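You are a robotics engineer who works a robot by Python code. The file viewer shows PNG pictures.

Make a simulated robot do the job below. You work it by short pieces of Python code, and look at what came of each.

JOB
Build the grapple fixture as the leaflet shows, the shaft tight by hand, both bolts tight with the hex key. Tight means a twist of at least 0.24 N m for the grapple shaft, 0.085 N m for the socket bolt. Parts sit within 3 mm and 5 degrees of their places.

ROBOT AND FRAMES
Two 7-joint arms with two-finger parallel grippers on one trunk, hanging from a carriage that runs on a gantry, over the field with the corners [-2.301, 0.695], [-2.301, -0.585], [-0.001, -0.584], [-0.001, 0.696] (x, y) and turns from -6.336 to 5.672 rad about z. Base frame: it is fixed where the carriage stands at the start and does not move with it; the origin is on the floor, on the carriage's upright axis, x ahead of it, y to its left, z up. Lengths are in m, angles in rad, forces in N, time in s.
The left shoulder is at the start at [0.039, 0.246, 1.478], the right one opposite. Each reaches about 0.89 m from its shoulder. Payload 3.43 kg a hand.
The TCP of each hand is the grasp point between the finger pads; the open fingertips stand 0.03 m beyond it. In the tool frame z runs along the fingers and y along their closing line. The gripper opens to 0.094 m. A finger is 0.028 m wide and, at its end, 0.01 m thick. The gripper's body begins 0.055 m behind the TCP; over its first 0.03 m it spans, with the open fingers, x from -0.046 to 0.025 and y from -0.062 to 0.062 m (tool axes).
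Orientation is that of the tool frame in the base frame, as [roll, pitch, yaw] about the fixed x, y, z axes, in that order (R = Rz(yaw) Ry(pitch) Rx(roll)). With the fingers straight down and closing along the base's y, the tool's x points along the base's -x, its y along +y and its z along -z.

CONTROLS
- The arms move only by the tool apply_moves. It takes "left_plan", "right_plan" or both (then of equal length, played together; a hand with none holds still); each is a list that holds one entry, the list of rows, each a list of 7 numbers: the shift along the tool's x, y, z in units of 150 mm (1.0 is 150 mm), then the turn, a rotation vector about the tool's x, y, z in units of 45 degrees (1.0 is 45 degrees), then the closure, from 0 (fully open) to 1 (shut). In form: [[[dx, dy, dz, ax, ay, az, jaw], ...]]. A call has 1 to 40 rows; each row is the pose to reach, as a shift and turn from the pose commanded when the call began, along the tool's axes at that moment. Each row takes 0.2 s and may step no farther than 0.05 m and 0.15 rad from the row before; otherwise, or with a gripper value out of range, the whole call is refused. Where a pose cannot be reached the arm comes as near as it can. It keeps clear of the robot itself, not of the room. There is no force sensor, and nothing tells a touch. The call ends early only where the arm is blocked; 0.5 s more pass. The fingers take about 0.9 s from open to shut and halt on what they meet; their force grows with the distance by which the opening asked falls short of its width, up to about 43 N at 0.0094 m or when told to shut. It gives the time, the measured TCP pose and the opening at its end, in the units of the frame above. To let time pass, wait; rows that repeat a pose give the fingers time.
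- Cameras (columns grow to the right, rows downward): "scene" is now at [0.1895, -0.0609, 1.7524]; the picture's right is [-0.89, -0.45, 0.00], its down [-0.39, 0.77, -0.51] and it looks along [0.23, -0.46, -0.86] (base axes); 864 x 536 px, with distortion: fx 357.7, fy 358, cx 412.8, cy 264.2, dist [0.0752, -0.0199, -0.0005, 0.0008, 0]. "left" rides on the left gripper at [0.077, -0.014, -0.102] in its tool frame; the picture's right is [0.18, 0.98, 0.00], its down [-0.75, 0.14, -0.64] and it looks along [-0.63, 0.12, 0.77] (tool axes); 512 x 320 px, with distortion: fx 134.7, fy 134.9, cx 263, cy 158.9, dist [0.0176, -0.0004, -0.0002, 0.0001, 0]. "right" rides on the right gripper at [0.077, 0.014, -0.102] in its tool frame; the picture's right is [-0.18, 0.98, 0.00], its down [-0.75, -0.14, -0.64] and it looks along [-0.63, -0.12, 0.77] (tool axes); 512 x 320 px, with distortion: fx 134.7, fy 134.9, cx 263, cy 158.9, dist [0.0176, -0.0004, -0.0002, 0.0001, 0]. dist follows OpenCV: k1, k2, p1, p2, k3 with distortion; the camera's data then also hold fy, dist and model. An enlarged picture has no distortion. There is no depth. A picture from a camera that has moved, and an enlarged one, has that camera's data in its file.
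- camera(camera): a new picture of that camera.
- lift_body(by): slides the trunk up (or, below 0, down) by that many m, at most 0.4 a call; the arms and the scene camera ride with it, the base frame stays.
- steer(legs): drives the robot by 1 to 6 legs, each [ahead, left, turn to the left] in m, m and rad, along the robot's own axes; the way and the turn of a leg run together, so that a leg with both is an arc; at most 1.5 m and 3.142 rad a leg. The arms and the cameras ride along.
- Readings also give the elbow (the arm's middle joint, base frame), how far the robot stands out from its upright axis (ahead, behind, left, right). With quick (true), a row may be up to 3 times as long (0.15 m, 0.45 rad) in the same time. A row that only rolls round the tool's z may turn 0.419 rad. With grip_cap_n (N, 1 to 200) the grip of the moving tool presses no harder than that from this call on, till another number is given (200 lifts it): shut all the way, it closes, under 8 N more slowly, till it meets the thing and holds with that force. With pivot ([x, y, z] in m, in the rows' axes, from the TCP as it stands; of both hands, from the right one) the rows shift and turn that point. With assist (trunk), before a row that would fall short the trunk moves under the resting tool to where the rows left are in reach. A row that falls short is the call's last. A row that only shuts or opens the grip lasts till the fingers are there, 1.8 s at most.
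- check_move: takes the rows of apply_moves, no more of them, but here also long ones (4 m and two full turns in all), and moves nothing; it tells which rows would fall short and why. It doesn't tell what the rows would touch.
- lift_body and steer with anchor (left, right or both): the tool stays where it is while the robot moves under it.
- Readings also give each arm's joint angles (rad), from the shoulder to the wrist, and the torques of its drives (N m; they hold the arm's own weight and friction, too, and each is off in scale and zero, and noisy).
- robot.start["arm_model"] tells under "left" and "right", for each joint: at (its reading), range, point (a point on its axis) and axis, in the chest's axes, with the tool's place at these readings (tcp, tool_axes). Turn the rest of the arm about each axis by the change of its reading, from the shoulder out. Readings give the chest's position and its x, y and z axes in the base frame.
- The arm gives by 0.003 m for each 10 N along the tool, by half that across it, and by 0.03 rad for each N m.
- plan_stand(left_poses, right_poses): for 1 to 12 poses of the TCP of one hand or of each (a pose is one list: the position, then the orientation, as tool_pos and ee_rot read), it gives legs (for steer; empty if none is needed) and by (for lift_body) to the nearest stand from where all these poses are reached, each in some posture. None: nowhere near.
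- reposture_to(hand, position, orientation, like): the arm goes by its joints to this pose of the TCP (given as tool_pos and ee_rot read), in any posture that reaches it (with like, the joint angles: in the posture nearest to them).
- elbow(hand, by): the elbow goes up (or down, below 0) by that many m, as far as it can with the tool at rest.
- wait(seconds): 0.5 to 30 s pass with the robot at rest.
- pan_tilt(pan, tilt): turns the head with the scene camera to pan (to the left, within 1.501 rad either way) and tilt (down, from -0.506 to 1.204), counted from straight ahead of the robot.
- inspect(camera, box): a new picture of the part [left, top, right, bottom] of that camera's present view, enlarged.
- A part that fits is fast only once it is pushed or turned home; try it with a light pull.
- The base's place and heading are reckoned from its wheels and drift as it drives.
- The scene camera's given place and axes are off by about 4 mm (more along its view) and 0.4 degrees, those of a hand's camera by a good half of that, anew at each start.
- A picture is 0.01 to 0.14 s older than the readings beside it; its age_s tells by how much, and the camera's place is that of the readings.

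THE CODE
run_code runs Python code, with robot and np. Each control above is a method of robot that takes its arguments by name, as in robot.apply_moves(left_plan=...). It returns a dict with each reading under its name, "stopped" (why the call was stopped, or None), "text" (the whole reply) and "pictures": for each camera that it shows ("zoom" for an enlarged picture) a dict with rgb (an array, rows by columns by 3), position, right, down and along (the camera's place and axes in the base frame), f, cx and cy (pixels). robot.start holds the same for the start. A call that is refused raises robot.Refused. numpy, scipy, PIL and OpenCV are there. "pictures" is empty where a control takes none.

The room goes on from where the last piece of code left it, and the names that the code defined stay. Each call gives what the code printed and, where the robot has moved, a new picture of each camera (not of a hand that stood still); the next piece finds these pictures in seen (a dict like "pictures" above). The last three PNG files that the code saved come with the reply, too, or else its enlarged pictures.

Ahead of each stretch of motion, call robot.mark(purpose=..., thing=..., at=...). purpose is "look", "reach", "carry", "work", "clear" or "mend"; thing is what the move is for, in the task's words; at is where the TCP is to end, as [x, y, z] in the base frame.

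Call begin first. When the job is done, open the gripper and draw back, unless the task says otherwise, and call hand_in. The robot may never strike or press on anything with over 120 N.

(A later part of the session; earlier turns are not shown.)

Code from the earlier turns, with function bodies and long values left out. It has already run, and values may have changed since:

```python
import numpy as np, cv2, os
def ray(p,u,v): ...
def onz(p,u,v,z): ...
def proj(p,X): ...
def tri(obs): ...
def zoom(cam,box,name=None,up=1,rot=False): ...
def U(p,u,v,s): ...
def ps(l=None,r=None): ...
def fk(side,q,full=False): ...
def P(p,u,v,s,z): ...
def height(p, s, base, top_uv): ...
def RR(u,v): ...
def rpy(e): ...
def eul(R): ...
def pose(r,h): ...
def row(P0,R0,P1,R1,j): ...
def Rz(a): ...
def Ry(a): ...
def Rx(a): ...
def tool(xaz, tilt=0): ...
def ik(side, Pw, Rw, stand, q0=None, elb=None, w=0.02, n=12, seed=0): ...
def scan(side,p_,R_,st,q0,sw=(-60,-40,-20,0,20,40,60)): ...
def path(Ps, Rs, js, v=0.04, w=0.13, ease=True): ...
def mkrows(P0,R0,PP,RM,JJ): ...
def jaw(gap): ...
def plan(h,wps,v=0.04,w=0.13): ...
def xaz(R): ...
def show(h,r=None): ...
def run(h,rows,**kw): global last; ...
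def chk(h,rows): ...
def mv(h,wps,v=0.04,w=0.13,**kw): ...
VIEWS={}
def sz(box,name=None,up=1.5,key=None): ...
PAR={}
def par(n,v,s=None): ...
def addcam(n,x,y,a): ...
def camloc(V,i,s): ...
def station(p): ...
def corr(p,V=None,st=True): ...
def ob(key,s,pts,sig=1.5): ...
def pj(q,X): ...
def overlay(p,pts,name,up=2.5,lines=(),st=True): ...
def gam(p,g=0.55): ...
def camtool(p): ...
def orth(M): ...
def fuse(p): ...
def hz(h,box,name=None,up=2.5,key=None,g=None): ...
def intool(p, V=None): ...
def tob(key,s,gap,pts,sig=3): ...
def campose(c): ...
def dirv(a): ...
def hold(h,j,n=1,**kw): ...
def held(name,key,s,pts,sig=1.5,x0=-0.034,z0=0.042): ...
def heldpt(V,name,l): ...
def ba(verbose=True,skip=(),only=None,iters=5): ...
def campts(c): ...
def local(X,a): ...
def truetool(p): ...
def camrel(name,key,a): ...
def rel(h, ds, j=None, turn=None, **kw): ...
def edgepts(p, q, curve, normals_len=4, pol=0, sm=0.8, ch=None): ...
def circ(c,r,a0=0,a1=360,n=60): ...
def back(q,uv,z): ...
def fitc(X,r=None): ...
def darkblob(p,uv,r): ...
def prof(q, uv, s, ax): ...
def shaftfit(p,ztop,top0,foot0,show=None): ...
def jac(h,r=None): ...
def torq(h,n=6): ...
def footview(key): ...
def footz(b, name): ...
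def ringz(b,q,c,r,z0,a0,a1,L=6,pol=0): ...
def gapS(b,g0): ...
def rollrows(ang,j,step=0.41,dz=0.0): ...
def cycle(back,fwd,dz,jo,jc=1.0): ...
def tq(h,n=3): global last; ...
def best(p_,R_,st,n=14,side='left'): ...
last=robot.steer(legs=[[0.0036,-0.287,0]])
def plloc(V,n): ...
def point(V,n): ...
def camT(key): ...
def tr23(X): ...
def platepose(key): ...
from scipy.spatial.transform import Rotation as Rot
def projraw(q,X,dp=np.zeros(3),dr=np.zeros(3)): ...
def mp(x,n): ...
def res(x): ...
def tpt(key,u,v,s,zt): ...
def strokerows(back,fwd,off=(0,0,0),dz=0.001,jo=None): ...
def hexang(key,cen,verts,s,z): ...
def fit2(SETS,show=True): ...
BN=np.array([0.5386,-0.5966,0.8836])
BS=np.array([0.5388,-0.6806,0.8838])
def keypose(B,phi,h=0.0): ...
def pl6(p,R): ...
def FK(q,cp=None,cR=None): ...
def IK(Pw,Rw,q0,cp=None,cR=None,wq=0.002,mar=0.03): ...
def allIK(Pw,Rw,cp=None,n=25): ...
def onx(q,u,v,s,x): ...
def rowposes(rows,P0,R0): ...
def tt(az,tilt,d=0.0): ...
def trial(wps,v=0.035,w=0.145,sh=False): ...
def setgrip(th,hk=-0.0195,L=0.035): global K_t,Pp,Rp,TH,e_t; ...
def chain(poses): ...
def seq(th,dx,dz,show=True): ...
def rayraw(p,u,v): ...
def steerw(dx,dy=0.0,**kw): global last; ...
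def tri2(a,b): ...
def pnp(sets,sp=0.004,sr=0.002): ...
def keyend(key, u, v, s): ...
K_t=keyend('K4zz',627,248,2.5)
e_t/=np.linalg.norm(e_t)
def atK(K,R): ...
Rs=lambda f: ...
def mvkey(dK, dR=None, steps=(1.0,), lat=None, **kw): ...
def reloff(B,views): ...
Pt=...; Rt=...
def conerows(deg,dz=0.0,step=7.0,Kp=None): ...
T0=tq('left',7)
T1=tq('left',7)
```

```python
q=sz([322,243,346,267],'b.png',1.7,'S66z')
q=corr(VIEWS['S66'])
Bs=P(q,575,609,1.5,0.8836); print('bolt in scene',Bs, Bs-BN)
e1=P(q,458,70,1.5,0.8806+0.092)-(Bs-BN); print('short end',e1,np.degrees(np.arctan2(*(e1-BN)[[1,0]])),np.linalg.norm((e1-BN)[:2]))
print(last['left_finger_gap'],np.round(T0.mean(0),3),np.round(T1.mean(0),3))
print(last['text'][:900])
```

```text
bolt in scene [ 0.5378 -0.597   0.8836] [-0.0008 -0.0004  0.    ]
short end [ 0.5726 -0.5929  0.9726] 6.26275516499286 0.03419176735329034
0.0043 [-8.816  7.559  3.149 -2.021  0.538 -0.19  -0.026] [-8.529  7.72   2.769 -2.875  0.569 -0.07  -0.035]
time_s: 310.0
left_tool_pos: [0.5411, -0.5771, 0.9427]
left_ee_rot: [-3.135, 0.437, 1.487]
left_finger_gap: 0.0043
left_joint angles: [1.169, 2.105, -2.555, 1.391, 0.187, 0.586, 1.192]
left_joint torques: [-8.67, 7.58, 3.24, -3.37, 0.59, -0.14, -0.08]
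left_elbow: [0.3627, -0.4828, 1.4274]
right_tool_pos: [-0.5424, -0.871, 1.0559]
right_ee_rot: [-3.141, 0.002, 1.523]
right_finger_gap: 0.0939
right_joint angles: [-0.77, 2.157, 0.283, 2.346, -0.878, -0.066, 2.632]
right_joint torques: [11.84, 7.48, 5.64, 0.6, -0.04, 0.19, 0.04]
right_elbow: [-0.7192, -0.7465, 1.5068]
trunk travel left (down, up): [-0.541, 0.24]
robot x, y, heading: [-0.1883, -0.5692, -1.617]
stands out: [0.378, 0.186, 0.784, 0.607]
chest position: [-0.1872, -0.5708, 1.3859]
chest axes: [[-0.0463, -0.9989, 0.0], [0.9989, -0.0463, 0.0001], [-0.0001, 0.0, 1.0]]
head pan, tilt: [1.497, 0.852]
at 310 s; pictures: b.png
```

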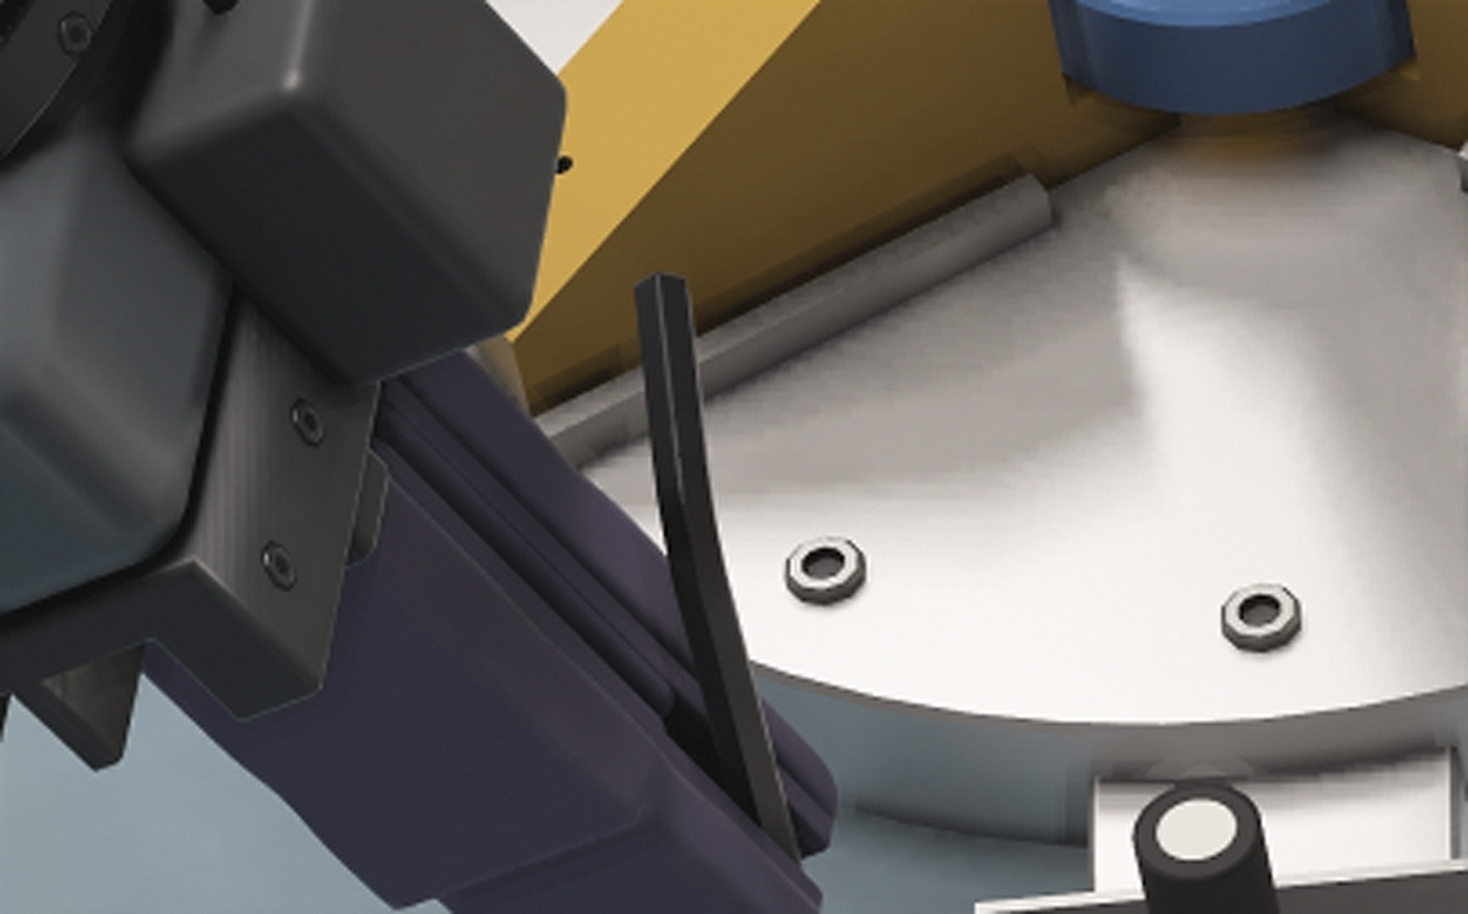

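```python
rr=conerows(25); x=chk('left',rr); print(x['text'][:200])
if 'short' not in x['text']:
    run('left',rr)
    T2=tq('left',7)
    q=hz('left',[252,103,278,125],'a.png',2.0,'K11z',g=0.7)
    q=sz([318,245,366,290],'b.png',1.5,'S67')
```

```text
4 rows: every row is in reach
every row is in reach
left P [ 0.5484 -0.5801  0.9432] xaz 60.10 z [-0.2074 -0.37   -0.9056] gap 0.004 | q [ 1.28  2.04 -2.57  1.22 -0.03  0.82  0.71] elb [ 0.37 -0.49  1.41] chest [-0.1871, -0.5712, 1.3916] t 311.2 stopped None
t7 [-0.05  0.04 -0.04 -0.06 -0.02 -0.07 -0.1  -0.08] mean [-7.5   5.56  3.09 -2.23  0.38  0.52 -0.05]
at 315 s; pictures: scene, left, a.png, b.png
```

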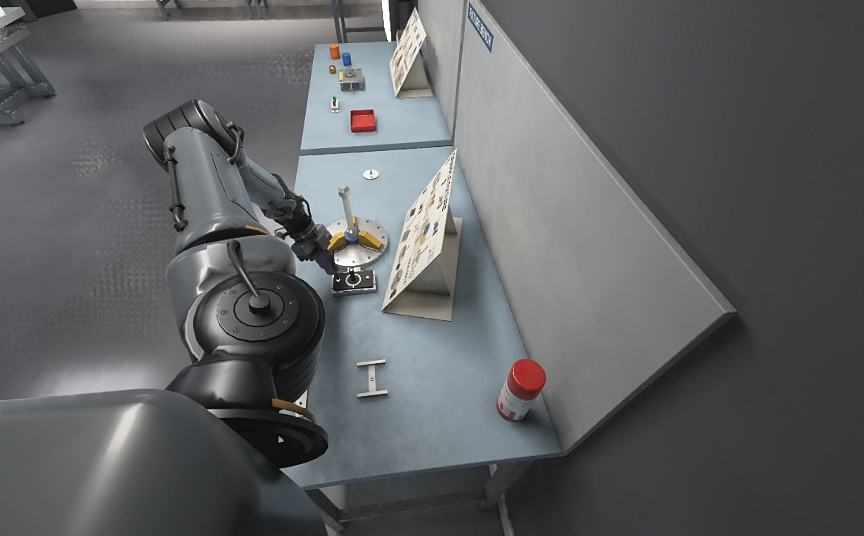

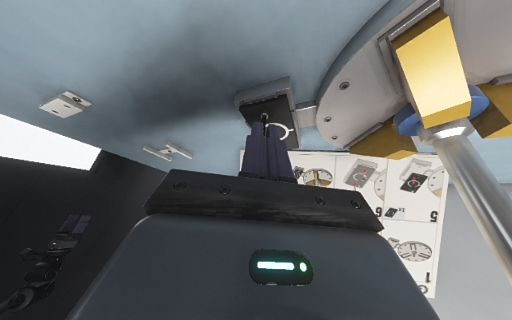

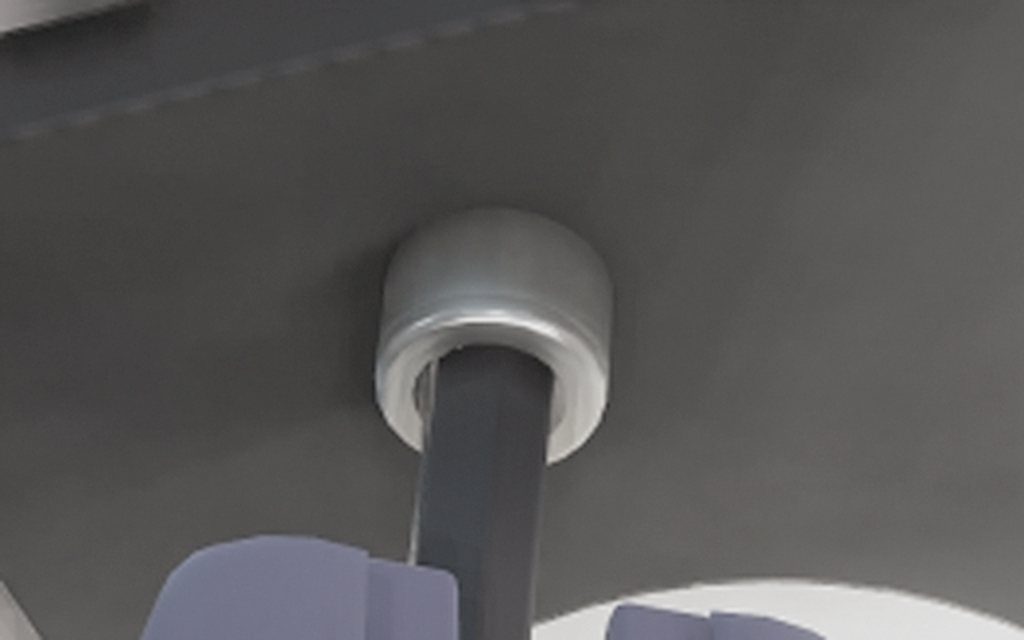

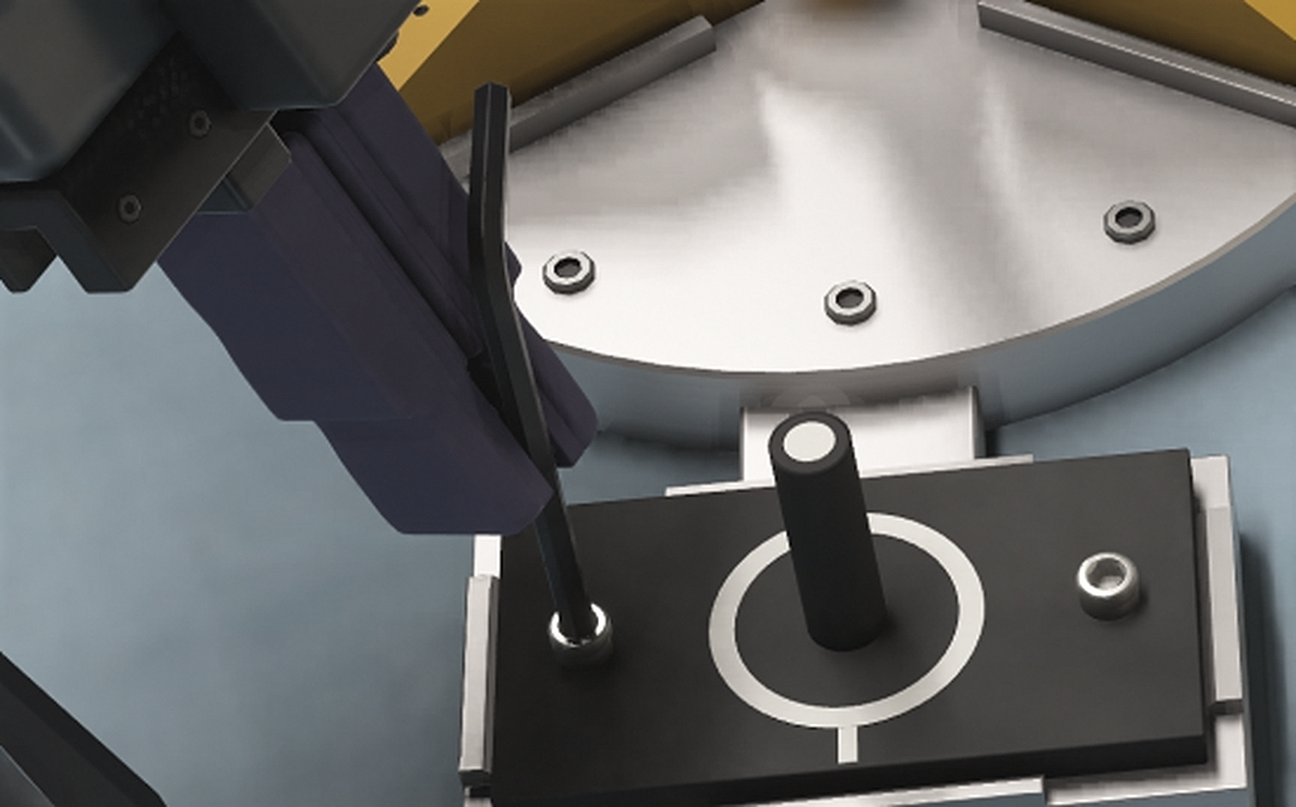

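```python
def shortaz(key,uvB,uvE,B,s=1.5):
    q=corr(VIEWS[key]); Bs=P(q,uvB[0],uvB[1],s,B[2]); e1=P(q,uvE[0],uvE[1],s,B[2]-0.003+0.092)-Bs
    print('short arm azimuth',round(np.degrees(np.arctan2(e1[1],e1[0])),1),'len',round(np.linalg.norm(e1[:2]),4),'hand y azimuth',round(xaz(pose(last,'left')[1])-90,1))
shortaz('S67',(579,628),(492,94),BN)
for dg in (20,30,40,50): print(dg,chk('left',conerows(dg))['text'][:250])
```

```text
short arm azimuth -1.3 len 0.0329 hand y azimuth -29.9
3 rows: every row is in reach
20 every row is in reach
5 rows: left hand would fall short: row 5 (row 5: joint 3 at its end (1 is at the shoulder); short by 0.002 m and 0.052 rad; another posture of the arm reaches the last pose; with assist the robot looks for a place from which the rows are in reach)
30 left hand would fall short: row 5 (row 5: joint 3 at its end (1 is at the shoulder); short by 0.002 m and 0.052 rad; another posture of the arm reaches the last pose; with assist the robot looks for a place from which the rows are in reach)
6 rows: left hand would fall short: row 5, 6 (row 5: joint 3 at its end (1 is at the shoulder); short by 0.003 m and 0.122 rad; another posture of the arm reaches the last pose; with assist the robot looks for a place from which the rows are in reach)
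40 left hand would fall short: row 5, 6 (row 5: joint 3 at its end (1 is at the shoulder); short by 0.003 m and 0.122 rad; another posture of the arm reaches the last pose; with assist the robot looks for a place from which the rows are in reach)
8 rows: left hand would fall short: row 5, 6, 7, 8 (row 5: joint 3 at its end (1 is at the shoulder); short by 0.002 m and 0.087 rad; another posture of the arm reaches the last pose; with assist the robot looks for a place from which the rows are in reach)
50 left hand would fall short: row 5, 6, 7, 8 (row 5: joint 3 at its end (1 is at the shoulder); short by 0.002 m and 0.087 rad; another posture of the arm reaches the last pose; with assist the robot looks for a place from which the rows are in reach)
at 315 s; pictures: scene
```

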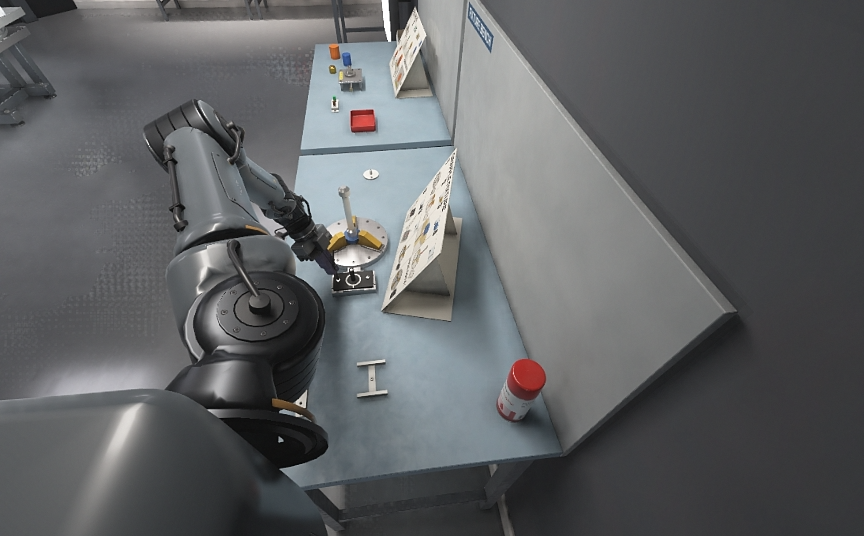

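```python
rr=conerows(22); x=chk('left',rr); print(x['text'][:200])
if 'short' not in x['text']:
    run('left',rr)
    T3=tq('left',7)
    q=hz('left',[252,103,278,125],'a.png',2.0,'K12z',g=0.7)
    q=sz([318,245,366,290],'b.png',1.5,'S68')
```

```text
4 rows: every row is in reach
every row is in reach
left P [ 0.5543 -0.584   0.9424] xaz 38.27 z [-0.3335 -0.2664 -0.9043] gap 0.004 | q [ 1.46  1.97 -2.58  1.03 -0.51  0.96  0.08] elb [ 0.38 -0.52  1.38] chest [-0.187, -0.5712, 1.3916] t 316.0 stopped None
t7 [-0.06 -0.13 -0.05 -0.05 -0.01 -0.07 -0.12 -0.07] mean [-6.    2.48  3.18 -2.65  0.02  0.21 -0.07]
at 320 s; pictures: scene, left, a.png, b.png
```

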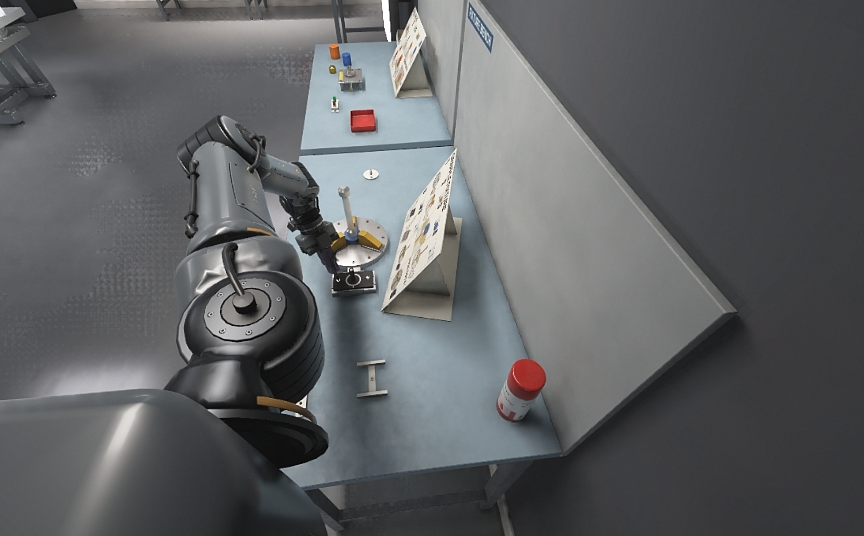

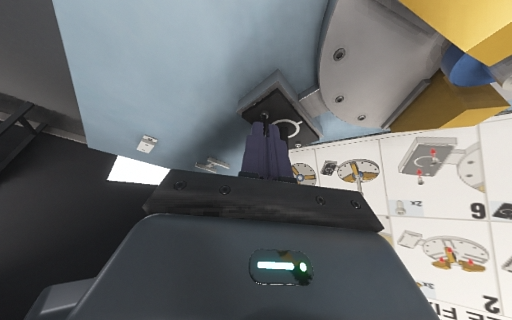

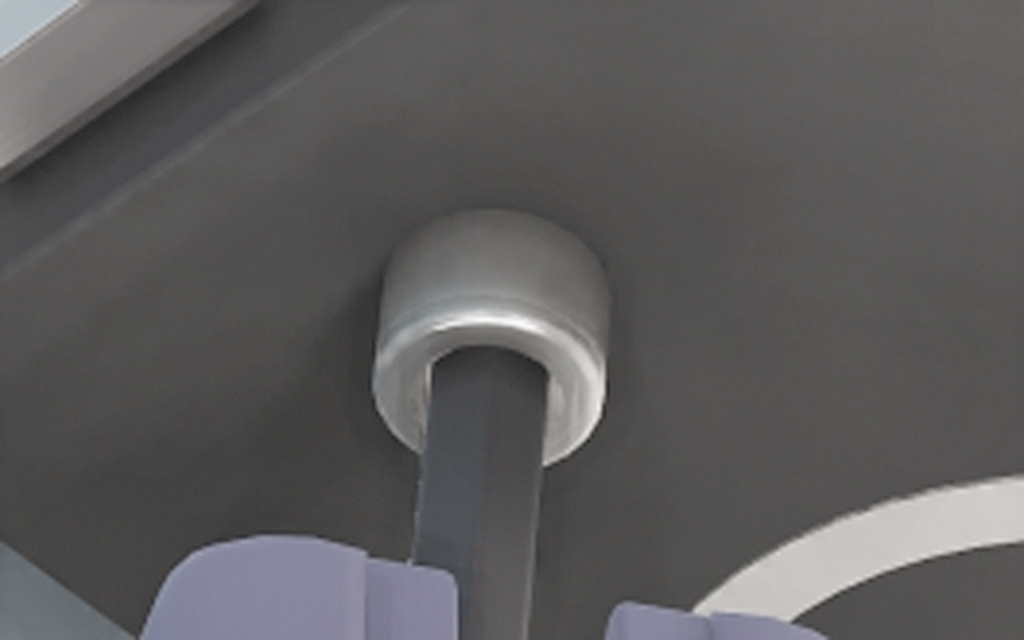

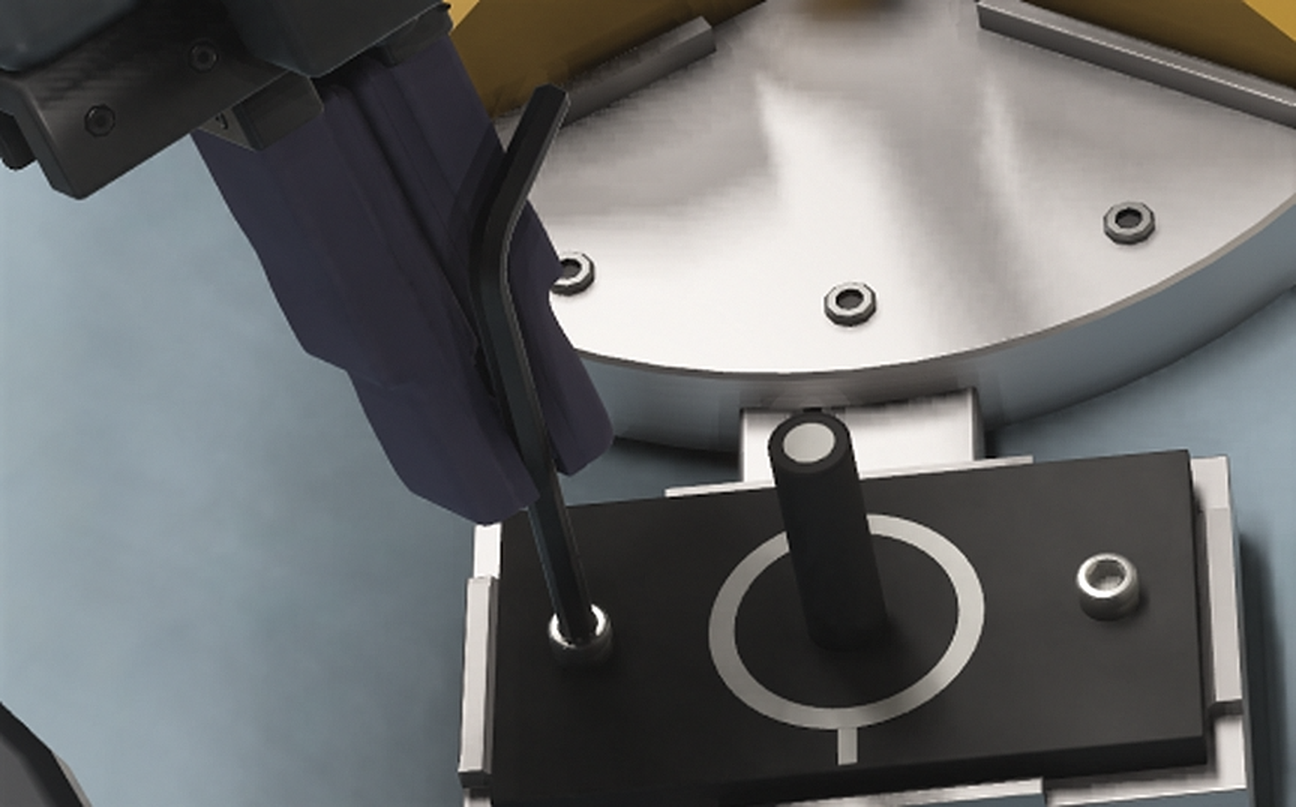

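```python
shortaz('S68',(579,629),(554,98),BN)
def keyrows(seq):
    # seq: list of (turn deg about key axis (+ = tighten), lift m along the key axis, world lateral shift)
    P0,R0=pose(last,'left'); rows=[]
    for it in seq:
        a,h=it[0],it[1]; sh=R0.T@np.array(it[2],float) if len(it)>2 else np.zeros(3)
        Rl=Rot.from_rotvec(e_t*np.radians(a)); p=K_t-Rl.apply(K_t)-e_t*h+sh
        rows.append([float(v) for v in list(p/0.15)+list(Rl.as_rotvec()/(np.pi/4))+[1.0]])
    return rows
seq=[(-5,0),(-9,0.001),(-9,0.005),(-10,0.010)]+[(-10-59*i/8,0.010+0.002*np.sin(np.pi*i/8)) for i in range(1,9)]
rr=keyrows(seq); x=chk('left',rr); print(x['text'][:200])
if 'short' not in x['text']:
    run('left',rr)
    q=hz('left',[252,103,278,125],'a.png',2.5,'K13z',g=0.7)
    q=sz([318,245,366,290],'b.png',1.5,'S69')
    q=sz([328,262,356,286],'c.png',1.5,'S69z')
```

```text
short arm azimuth -18.0 len 0.0327 hand y azimuth -51.7
12 rows: every row is in reach
every row is in reach
left P [ 0.5332 -0.5794  0.9514] xaz 107.37 z [ 0.122  -0.4053 -0.906 ] gap 0.004 | q [ 1.61  2.53 -2.19  1.54 -0.62  0.25  0.98] elb [ 0.28 -0.37  1.36] chest [-0.1876, -0.5705, 1.3857] t 322.4 stopped None
at 322 s; pictures: scene, left, a.png, b.png, c.png
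```

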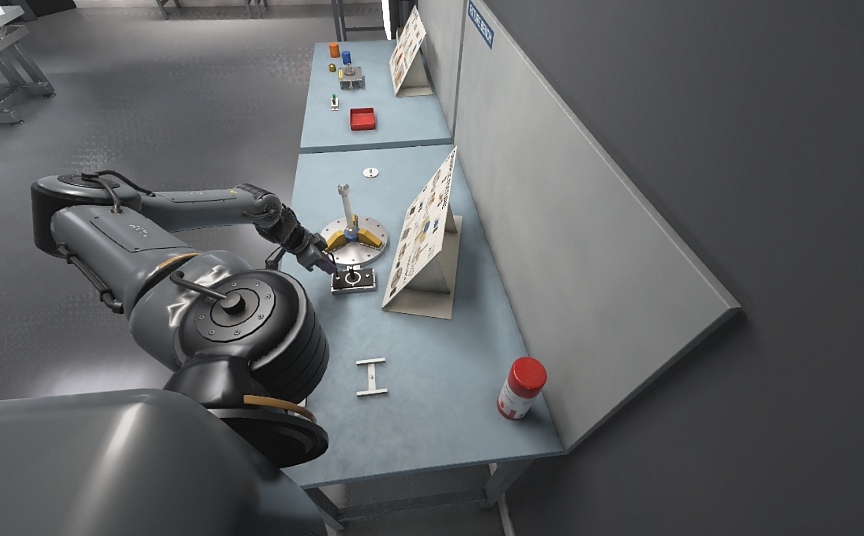

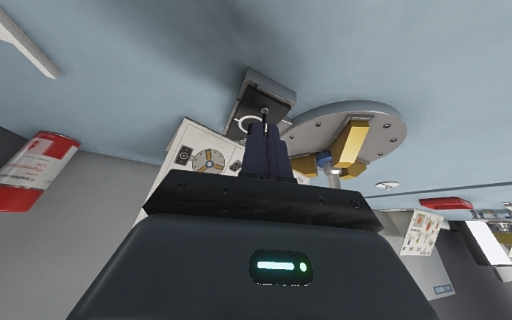

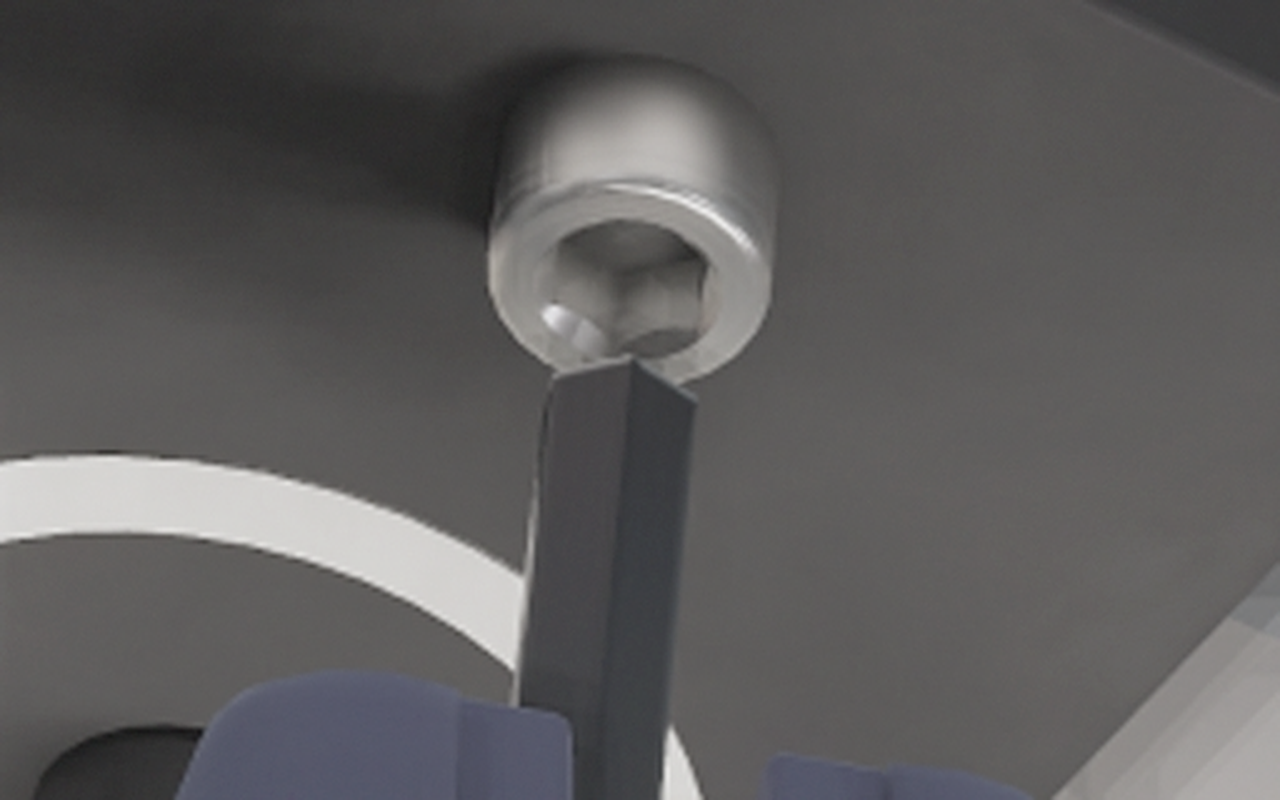

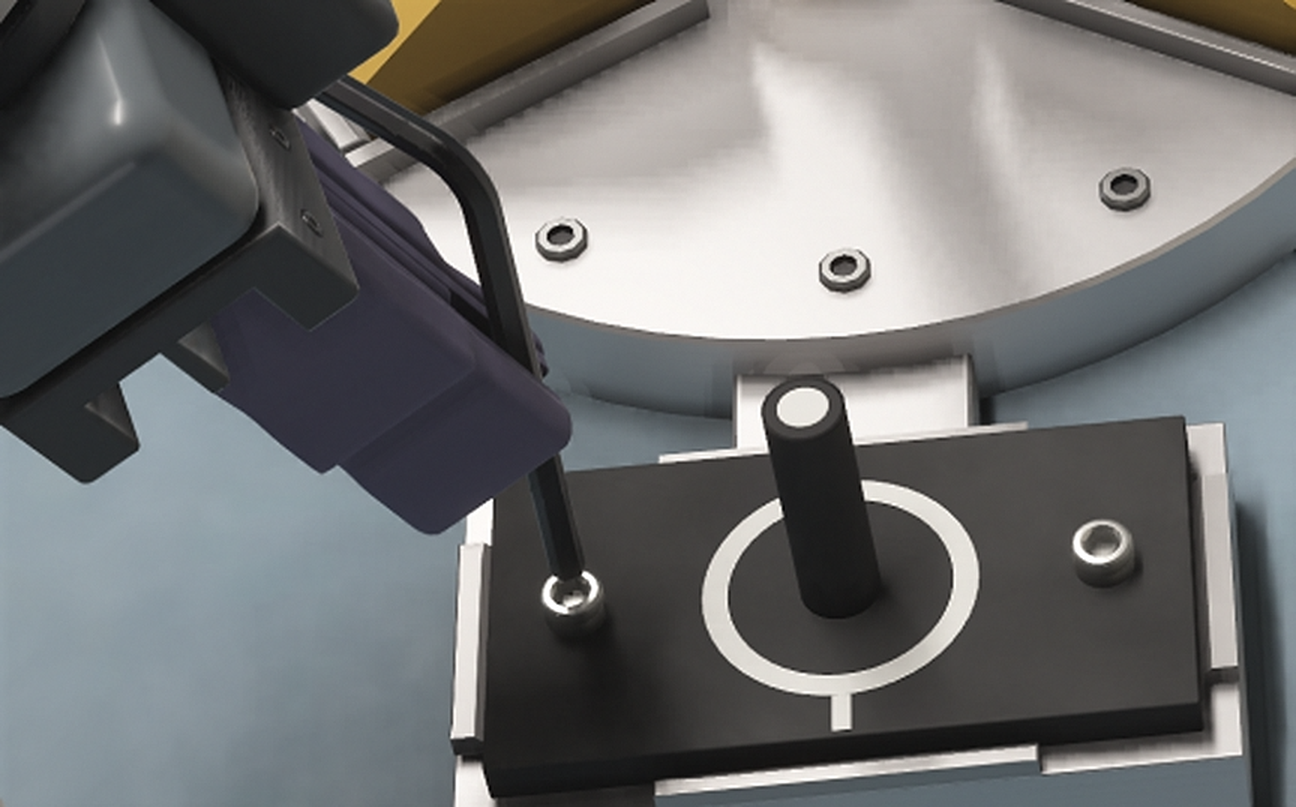

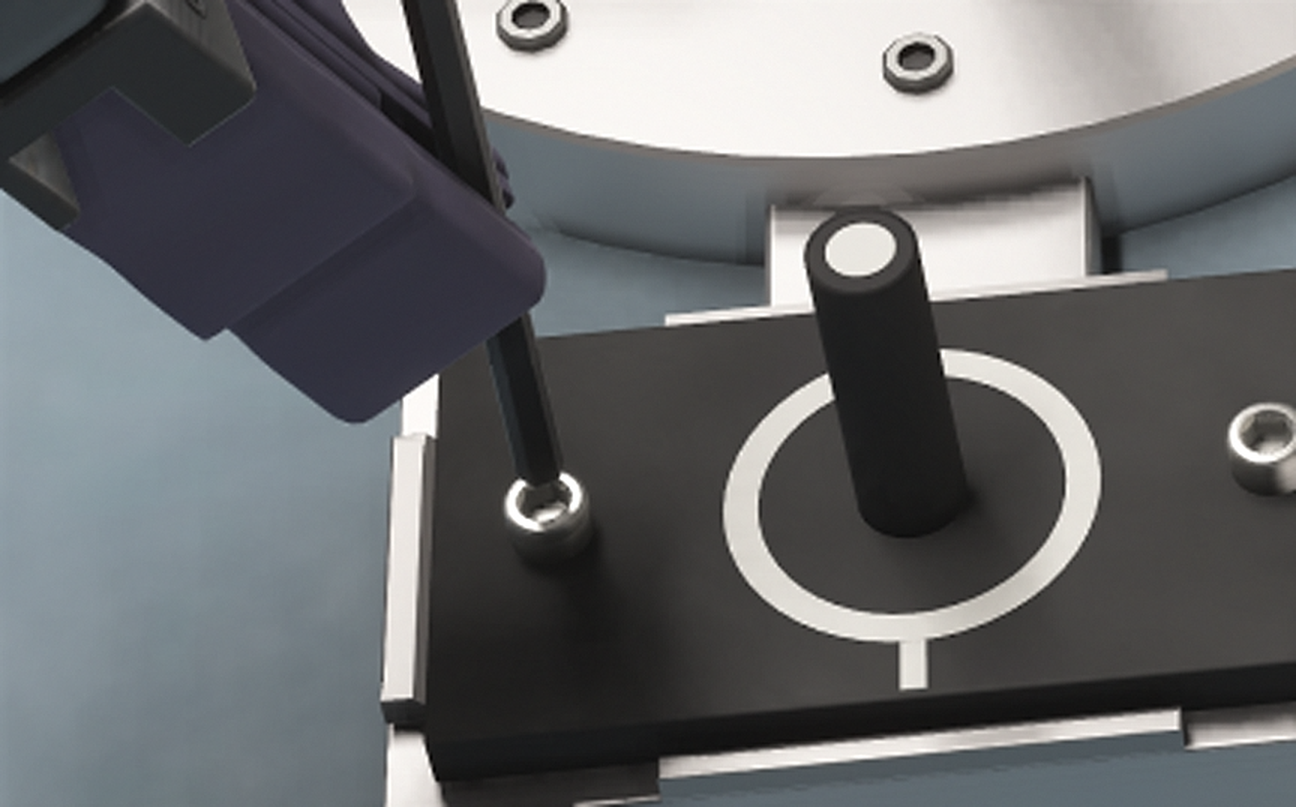

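```python
d=reloff(BN,[('K13z',2.5,(629,285),(618,420),2),('S69z',1.5,(544,505),(539,469),1)])
Pt,Rt=truetool(VIEWS['K13z']); Kw=Pt+Rt@K_t; print(Kw)
hs=hexang('K13z',(629,289),[(704,261),(699,326),(618,350),(545,305)],2.5,Kw[2]-d[2]-0.0003)
hk=hexang('K13z',(618,420),[(553,377),(632,358),(697,401)],2.5,Kw[2])
for dg in (60,70,80): print(dg,chk('left',keyrows([(0,-0.009)]+[(dg*i/10,-0.009) for i in range(1,11)]))['text'][:250])
```

```text
key end - head top (mm) [ 0.27 -0.33  5.86] res [ 0.07  0.11 -0.06  0.27]
[ 0.5392 -0.5974  0.8896]
centre [ 0.5394 -0.5981  0.8834] verts [[56.9994, 0.003], [-4.9322, 0.0029], [-70.0819, 0.0029], [-134.6523, 0.0031]] vertex azimuth mod 60: -8.1
centre [ 0.5393 -0.5979  0.8896] verts [[167.505, 0.0029], [108.2334, 0.003], [49.4394, 0.0029]] vertex azimuth mod 60: -11.6
11 rows: every row is in reach
60 every row is in reach
11 rows: every row is in reach
70 every row is in reach
11 rows: every row is in reach
80 every row is in reach
at 322 s; pictures: scene
```

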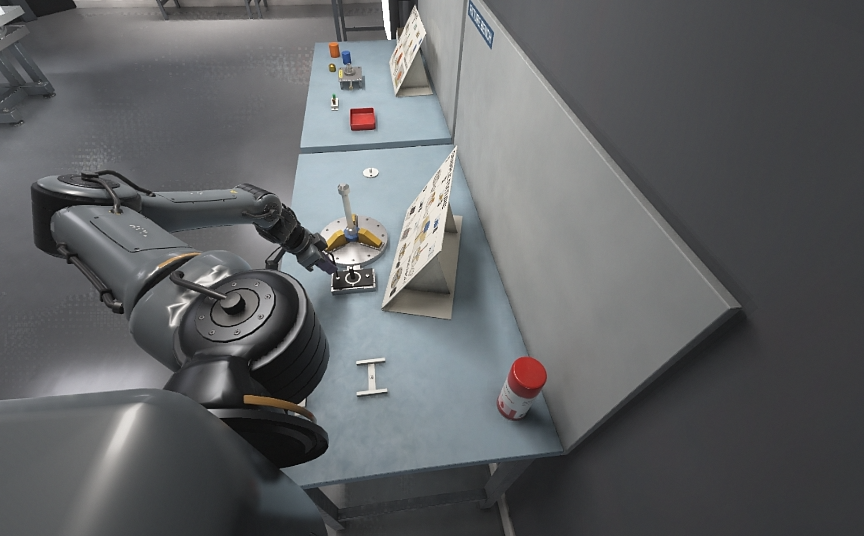

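```python
sh=[-0.0003,0.0003,0]
run('left',keyrows([(-3,-0.003,sh),(-3,-0.0055,sh),(-3,-0.0075,sh),(-3,-0.009,sh)]))
q=hz('left',[252,103,278,125],'a.png',2.5,'K14z',g=0.7)
q=sz([328,262,356,286],'c.png',1.5,'S70z')
print(last['left_joint torques'])
```

```text
left P [ 0.5336 -0.579   0.9437] xaz 110.12 z [ 0.1413 -0.399  -0.906 ] gap 0.004 | q [ 1.55  2.49 -2.26  1.55 -0.48  0.25  1.09] elb [ 0.29 -0.38  1.37] chest [-0.1877, -0.5717, 1.3849] t 323.6 stopped None
[-11.66, 0.43, 8.85, 0.24, 0.76, 0.43, 0.01]
at 324 s; pictures: scene, left, a.png, c.png
```

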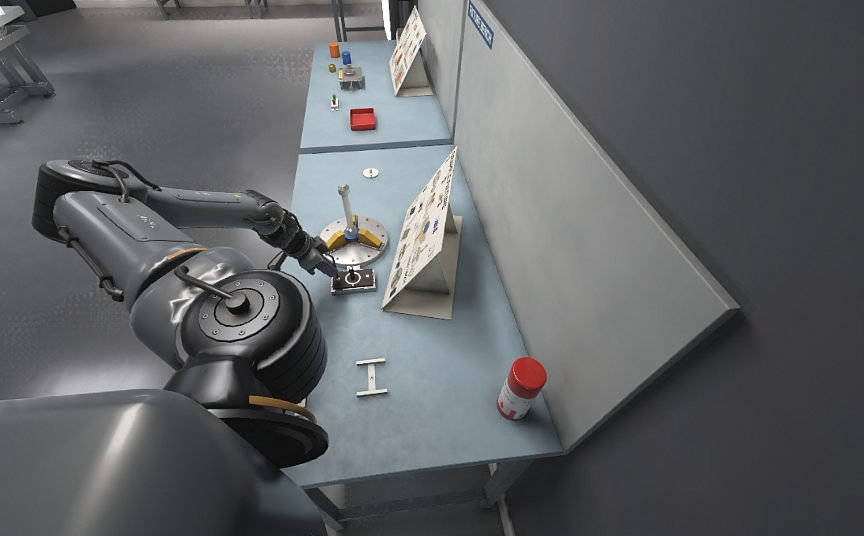

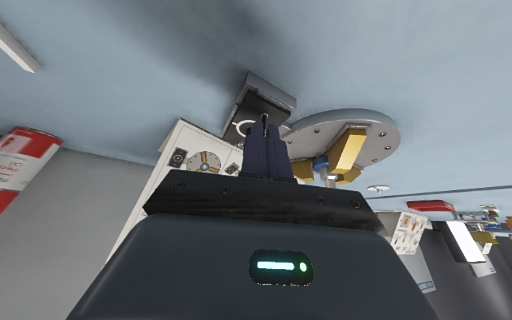

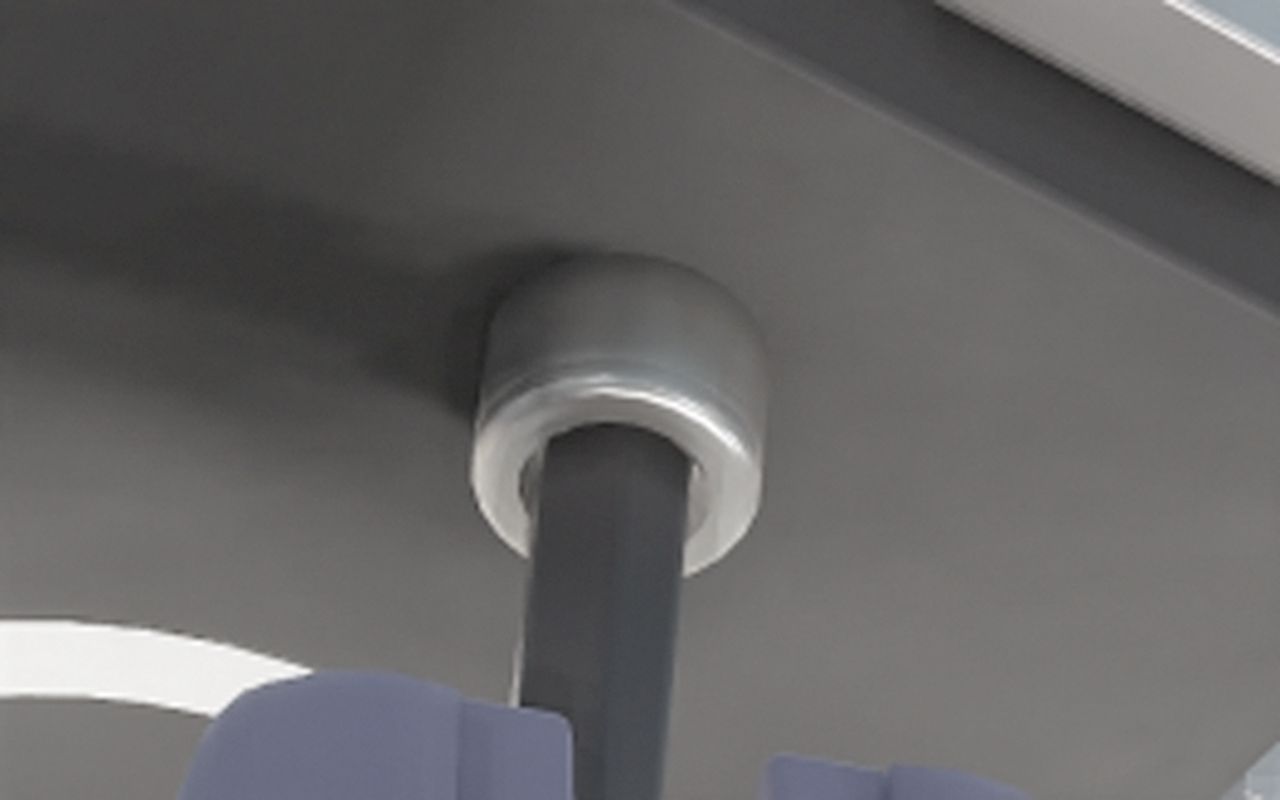

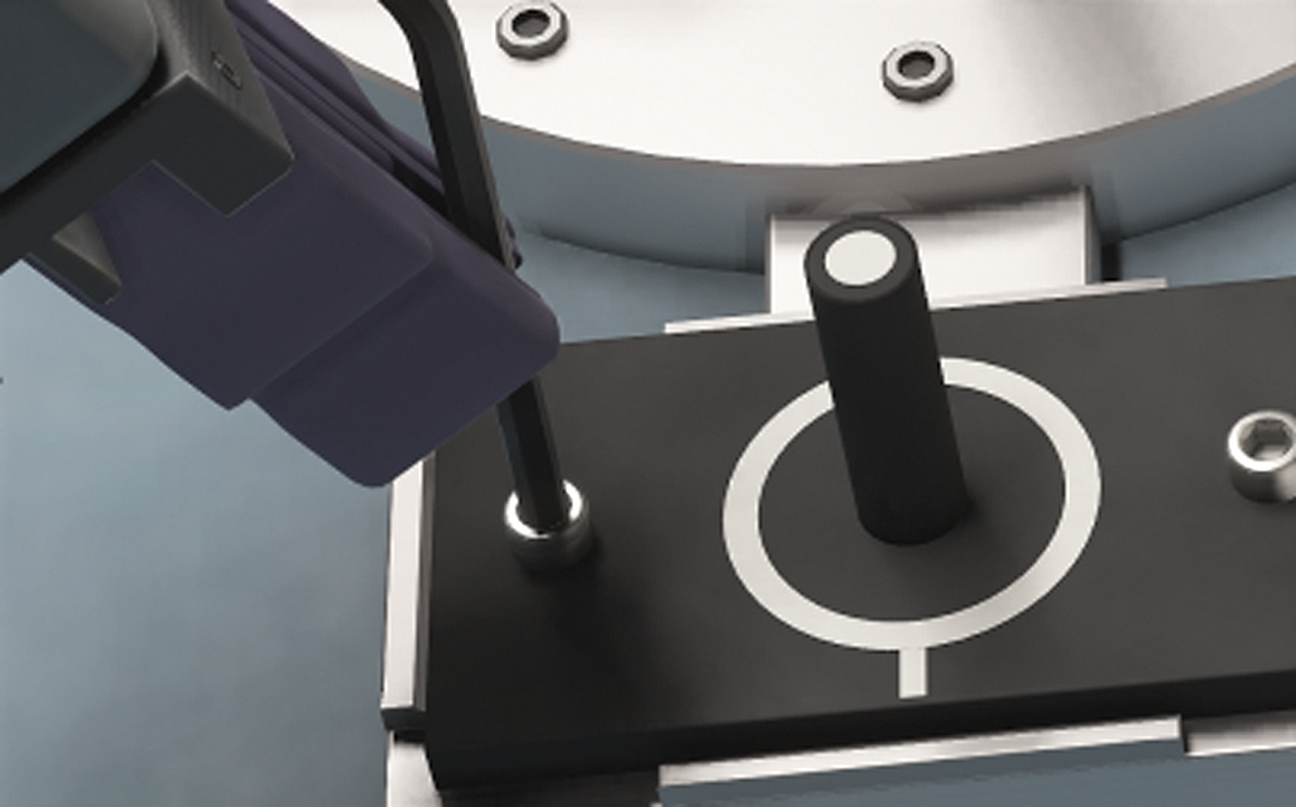

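```python
run('left',conerows(45,dz=0.0008))
T4=tq('left',9)
q=hz('left',[252,103,278,125],'a.png',2.0,'K15z',g=0.7)
q=sz([318,245,366,290],'b.png',1.5,'S71')
```

```text
left P [ 0.5487 -0.5792  0.9429] xaz 65.55 z [-0.1762 -0.3888 -0.9043] gap 0.0038 | q [ 1.42  2.17 -2.42  1.24 -0.4   0.76  0.52] elb [ 0.35 -0.46  1.39] chest [-0.1874, -0.5718, 1.3848] t 325.3 stopped None
t7 [-0.2  -0.09 -0.07 -0.07 -0.05 -0.06 -0.09 -0.12 -0.04 -0.05] mean [-9.2   3.8   4.03 -1.55 -0.2   0.63 -0.08]
at 330 s; pictures: scene, left, a.png, b.png
```

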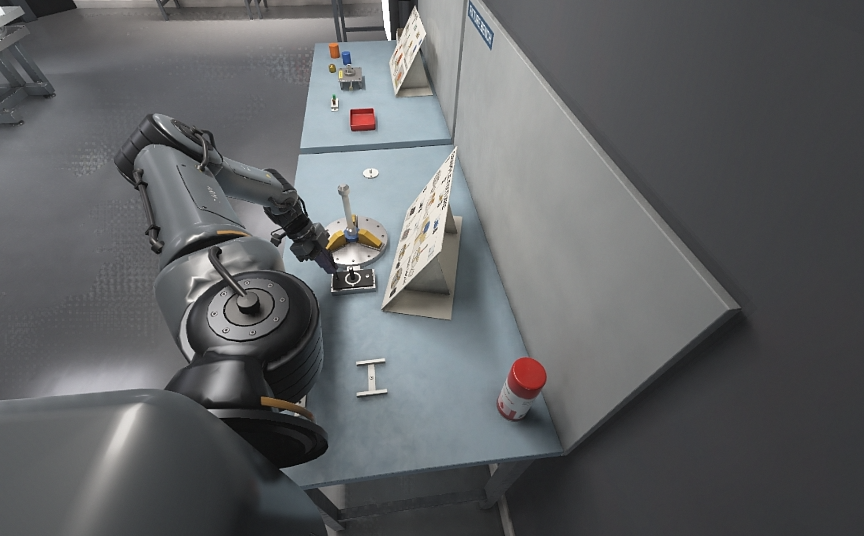

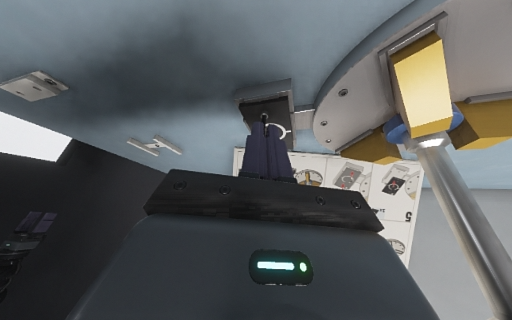

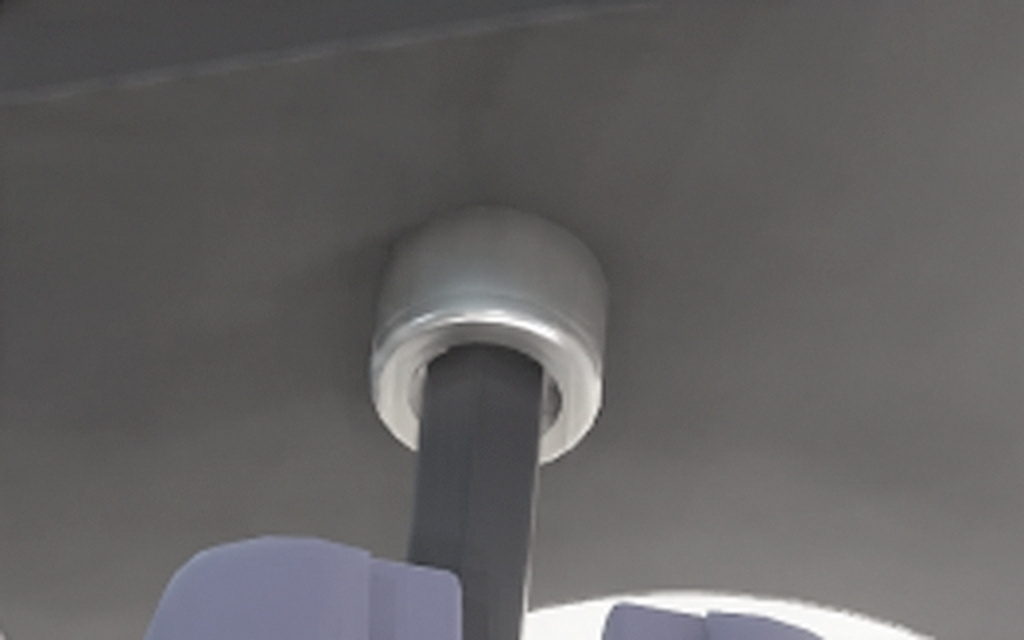

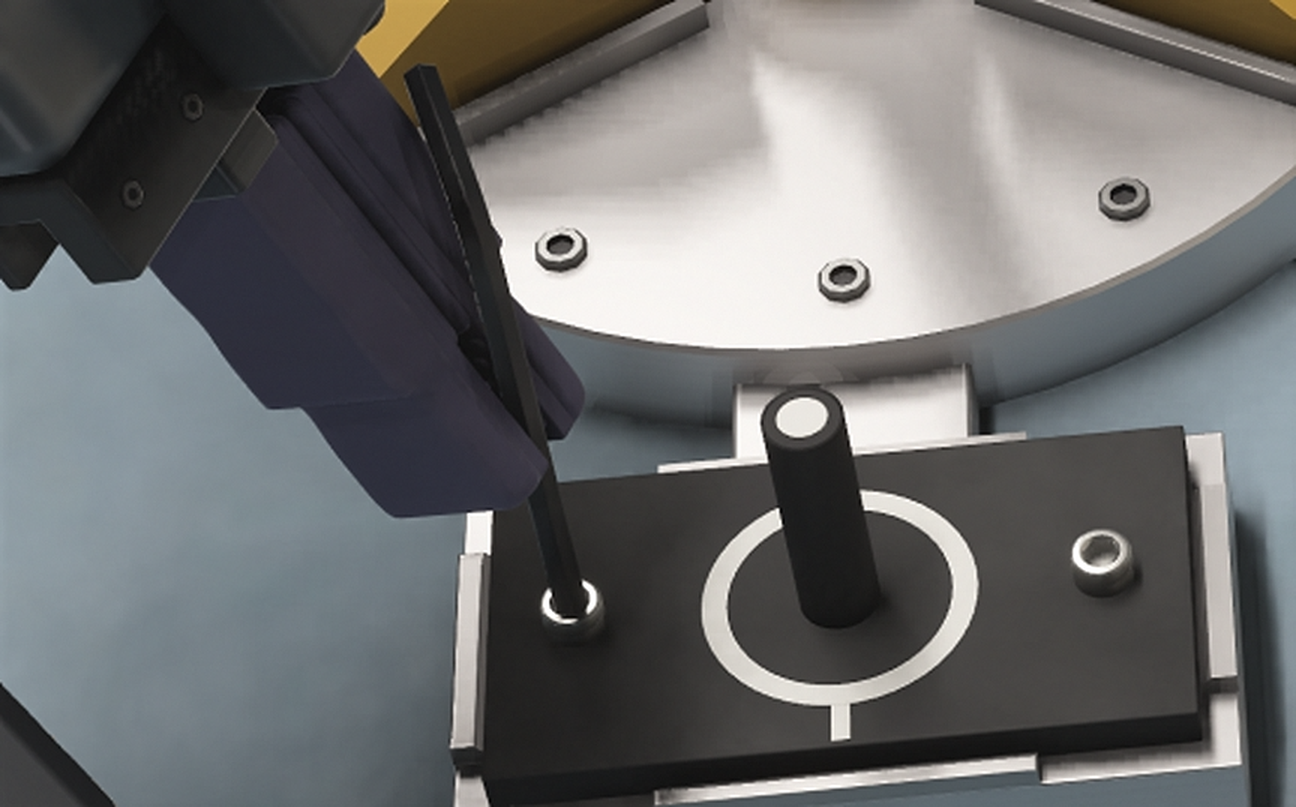

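```python
shortaz('S71',(571,605),(421,77),BN)
q=sz([322,243,346,267],'b.png',1.7,'S71z')
print(np.round(T4,2))
for dg in (20,30,40): print(dg,chk('left',conerows(dg))['text'][:200])
```

```text
short arm azimuth 15.0 len 0.0331 hand y azimuth -24.3
[[-8.76  3.92  4.55 -1.1  -0.08  0.55 -0.2 ]
 [-9.29  4.28  4.14 -0.96 -0.12  0.6  -0.09]
 [-9.12  3.78  4.46 -1.77 -0.22  0.63 -0.07]
 [-9.6   3.45  4.06 -1.61 -0.27  0.64 -0.07]
 [-9.57  3.43  3.56 -2.06 -0.2   0.66 -0.05]
 [-9.33  4.33  4.08 -1.77 -0.18  0.66 -0.06]
 [-8.95  3.77  4.03 -1.55 -0.23  0.67 -0.09]
 [-9.26  3.78  3.88 -1.71 -0.29  0.6  -0.12]
 [-9.34  3.59  3.96 -1.34 -0.25  0.57 -0.04]
 [-8.73  3.71  3.58 -1.63 -0.14  0.68 -0.05]]
3 rows: every row is in reach
20 every row is in reach
5 rows: every row is in reach
30 every row is in reach
6 rows: left hand would fall short: row 6 (row 6: joint 3 at its end (1 is at the shoulder); short by 0.003 m and 0.105 rad; another posture of the arm reaches the last pose; with assist the robot looks for a place from which the rows are in reach)
40 left hand would fall short: row 6 (row 6: joint 3 at its end (1 is at the shoulder); short by 0.003 m and 0.105 rad; another posture of the arm reaches the last pose; with assist the robot looks for a
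at 330 s; pictures: scene, b.png
```

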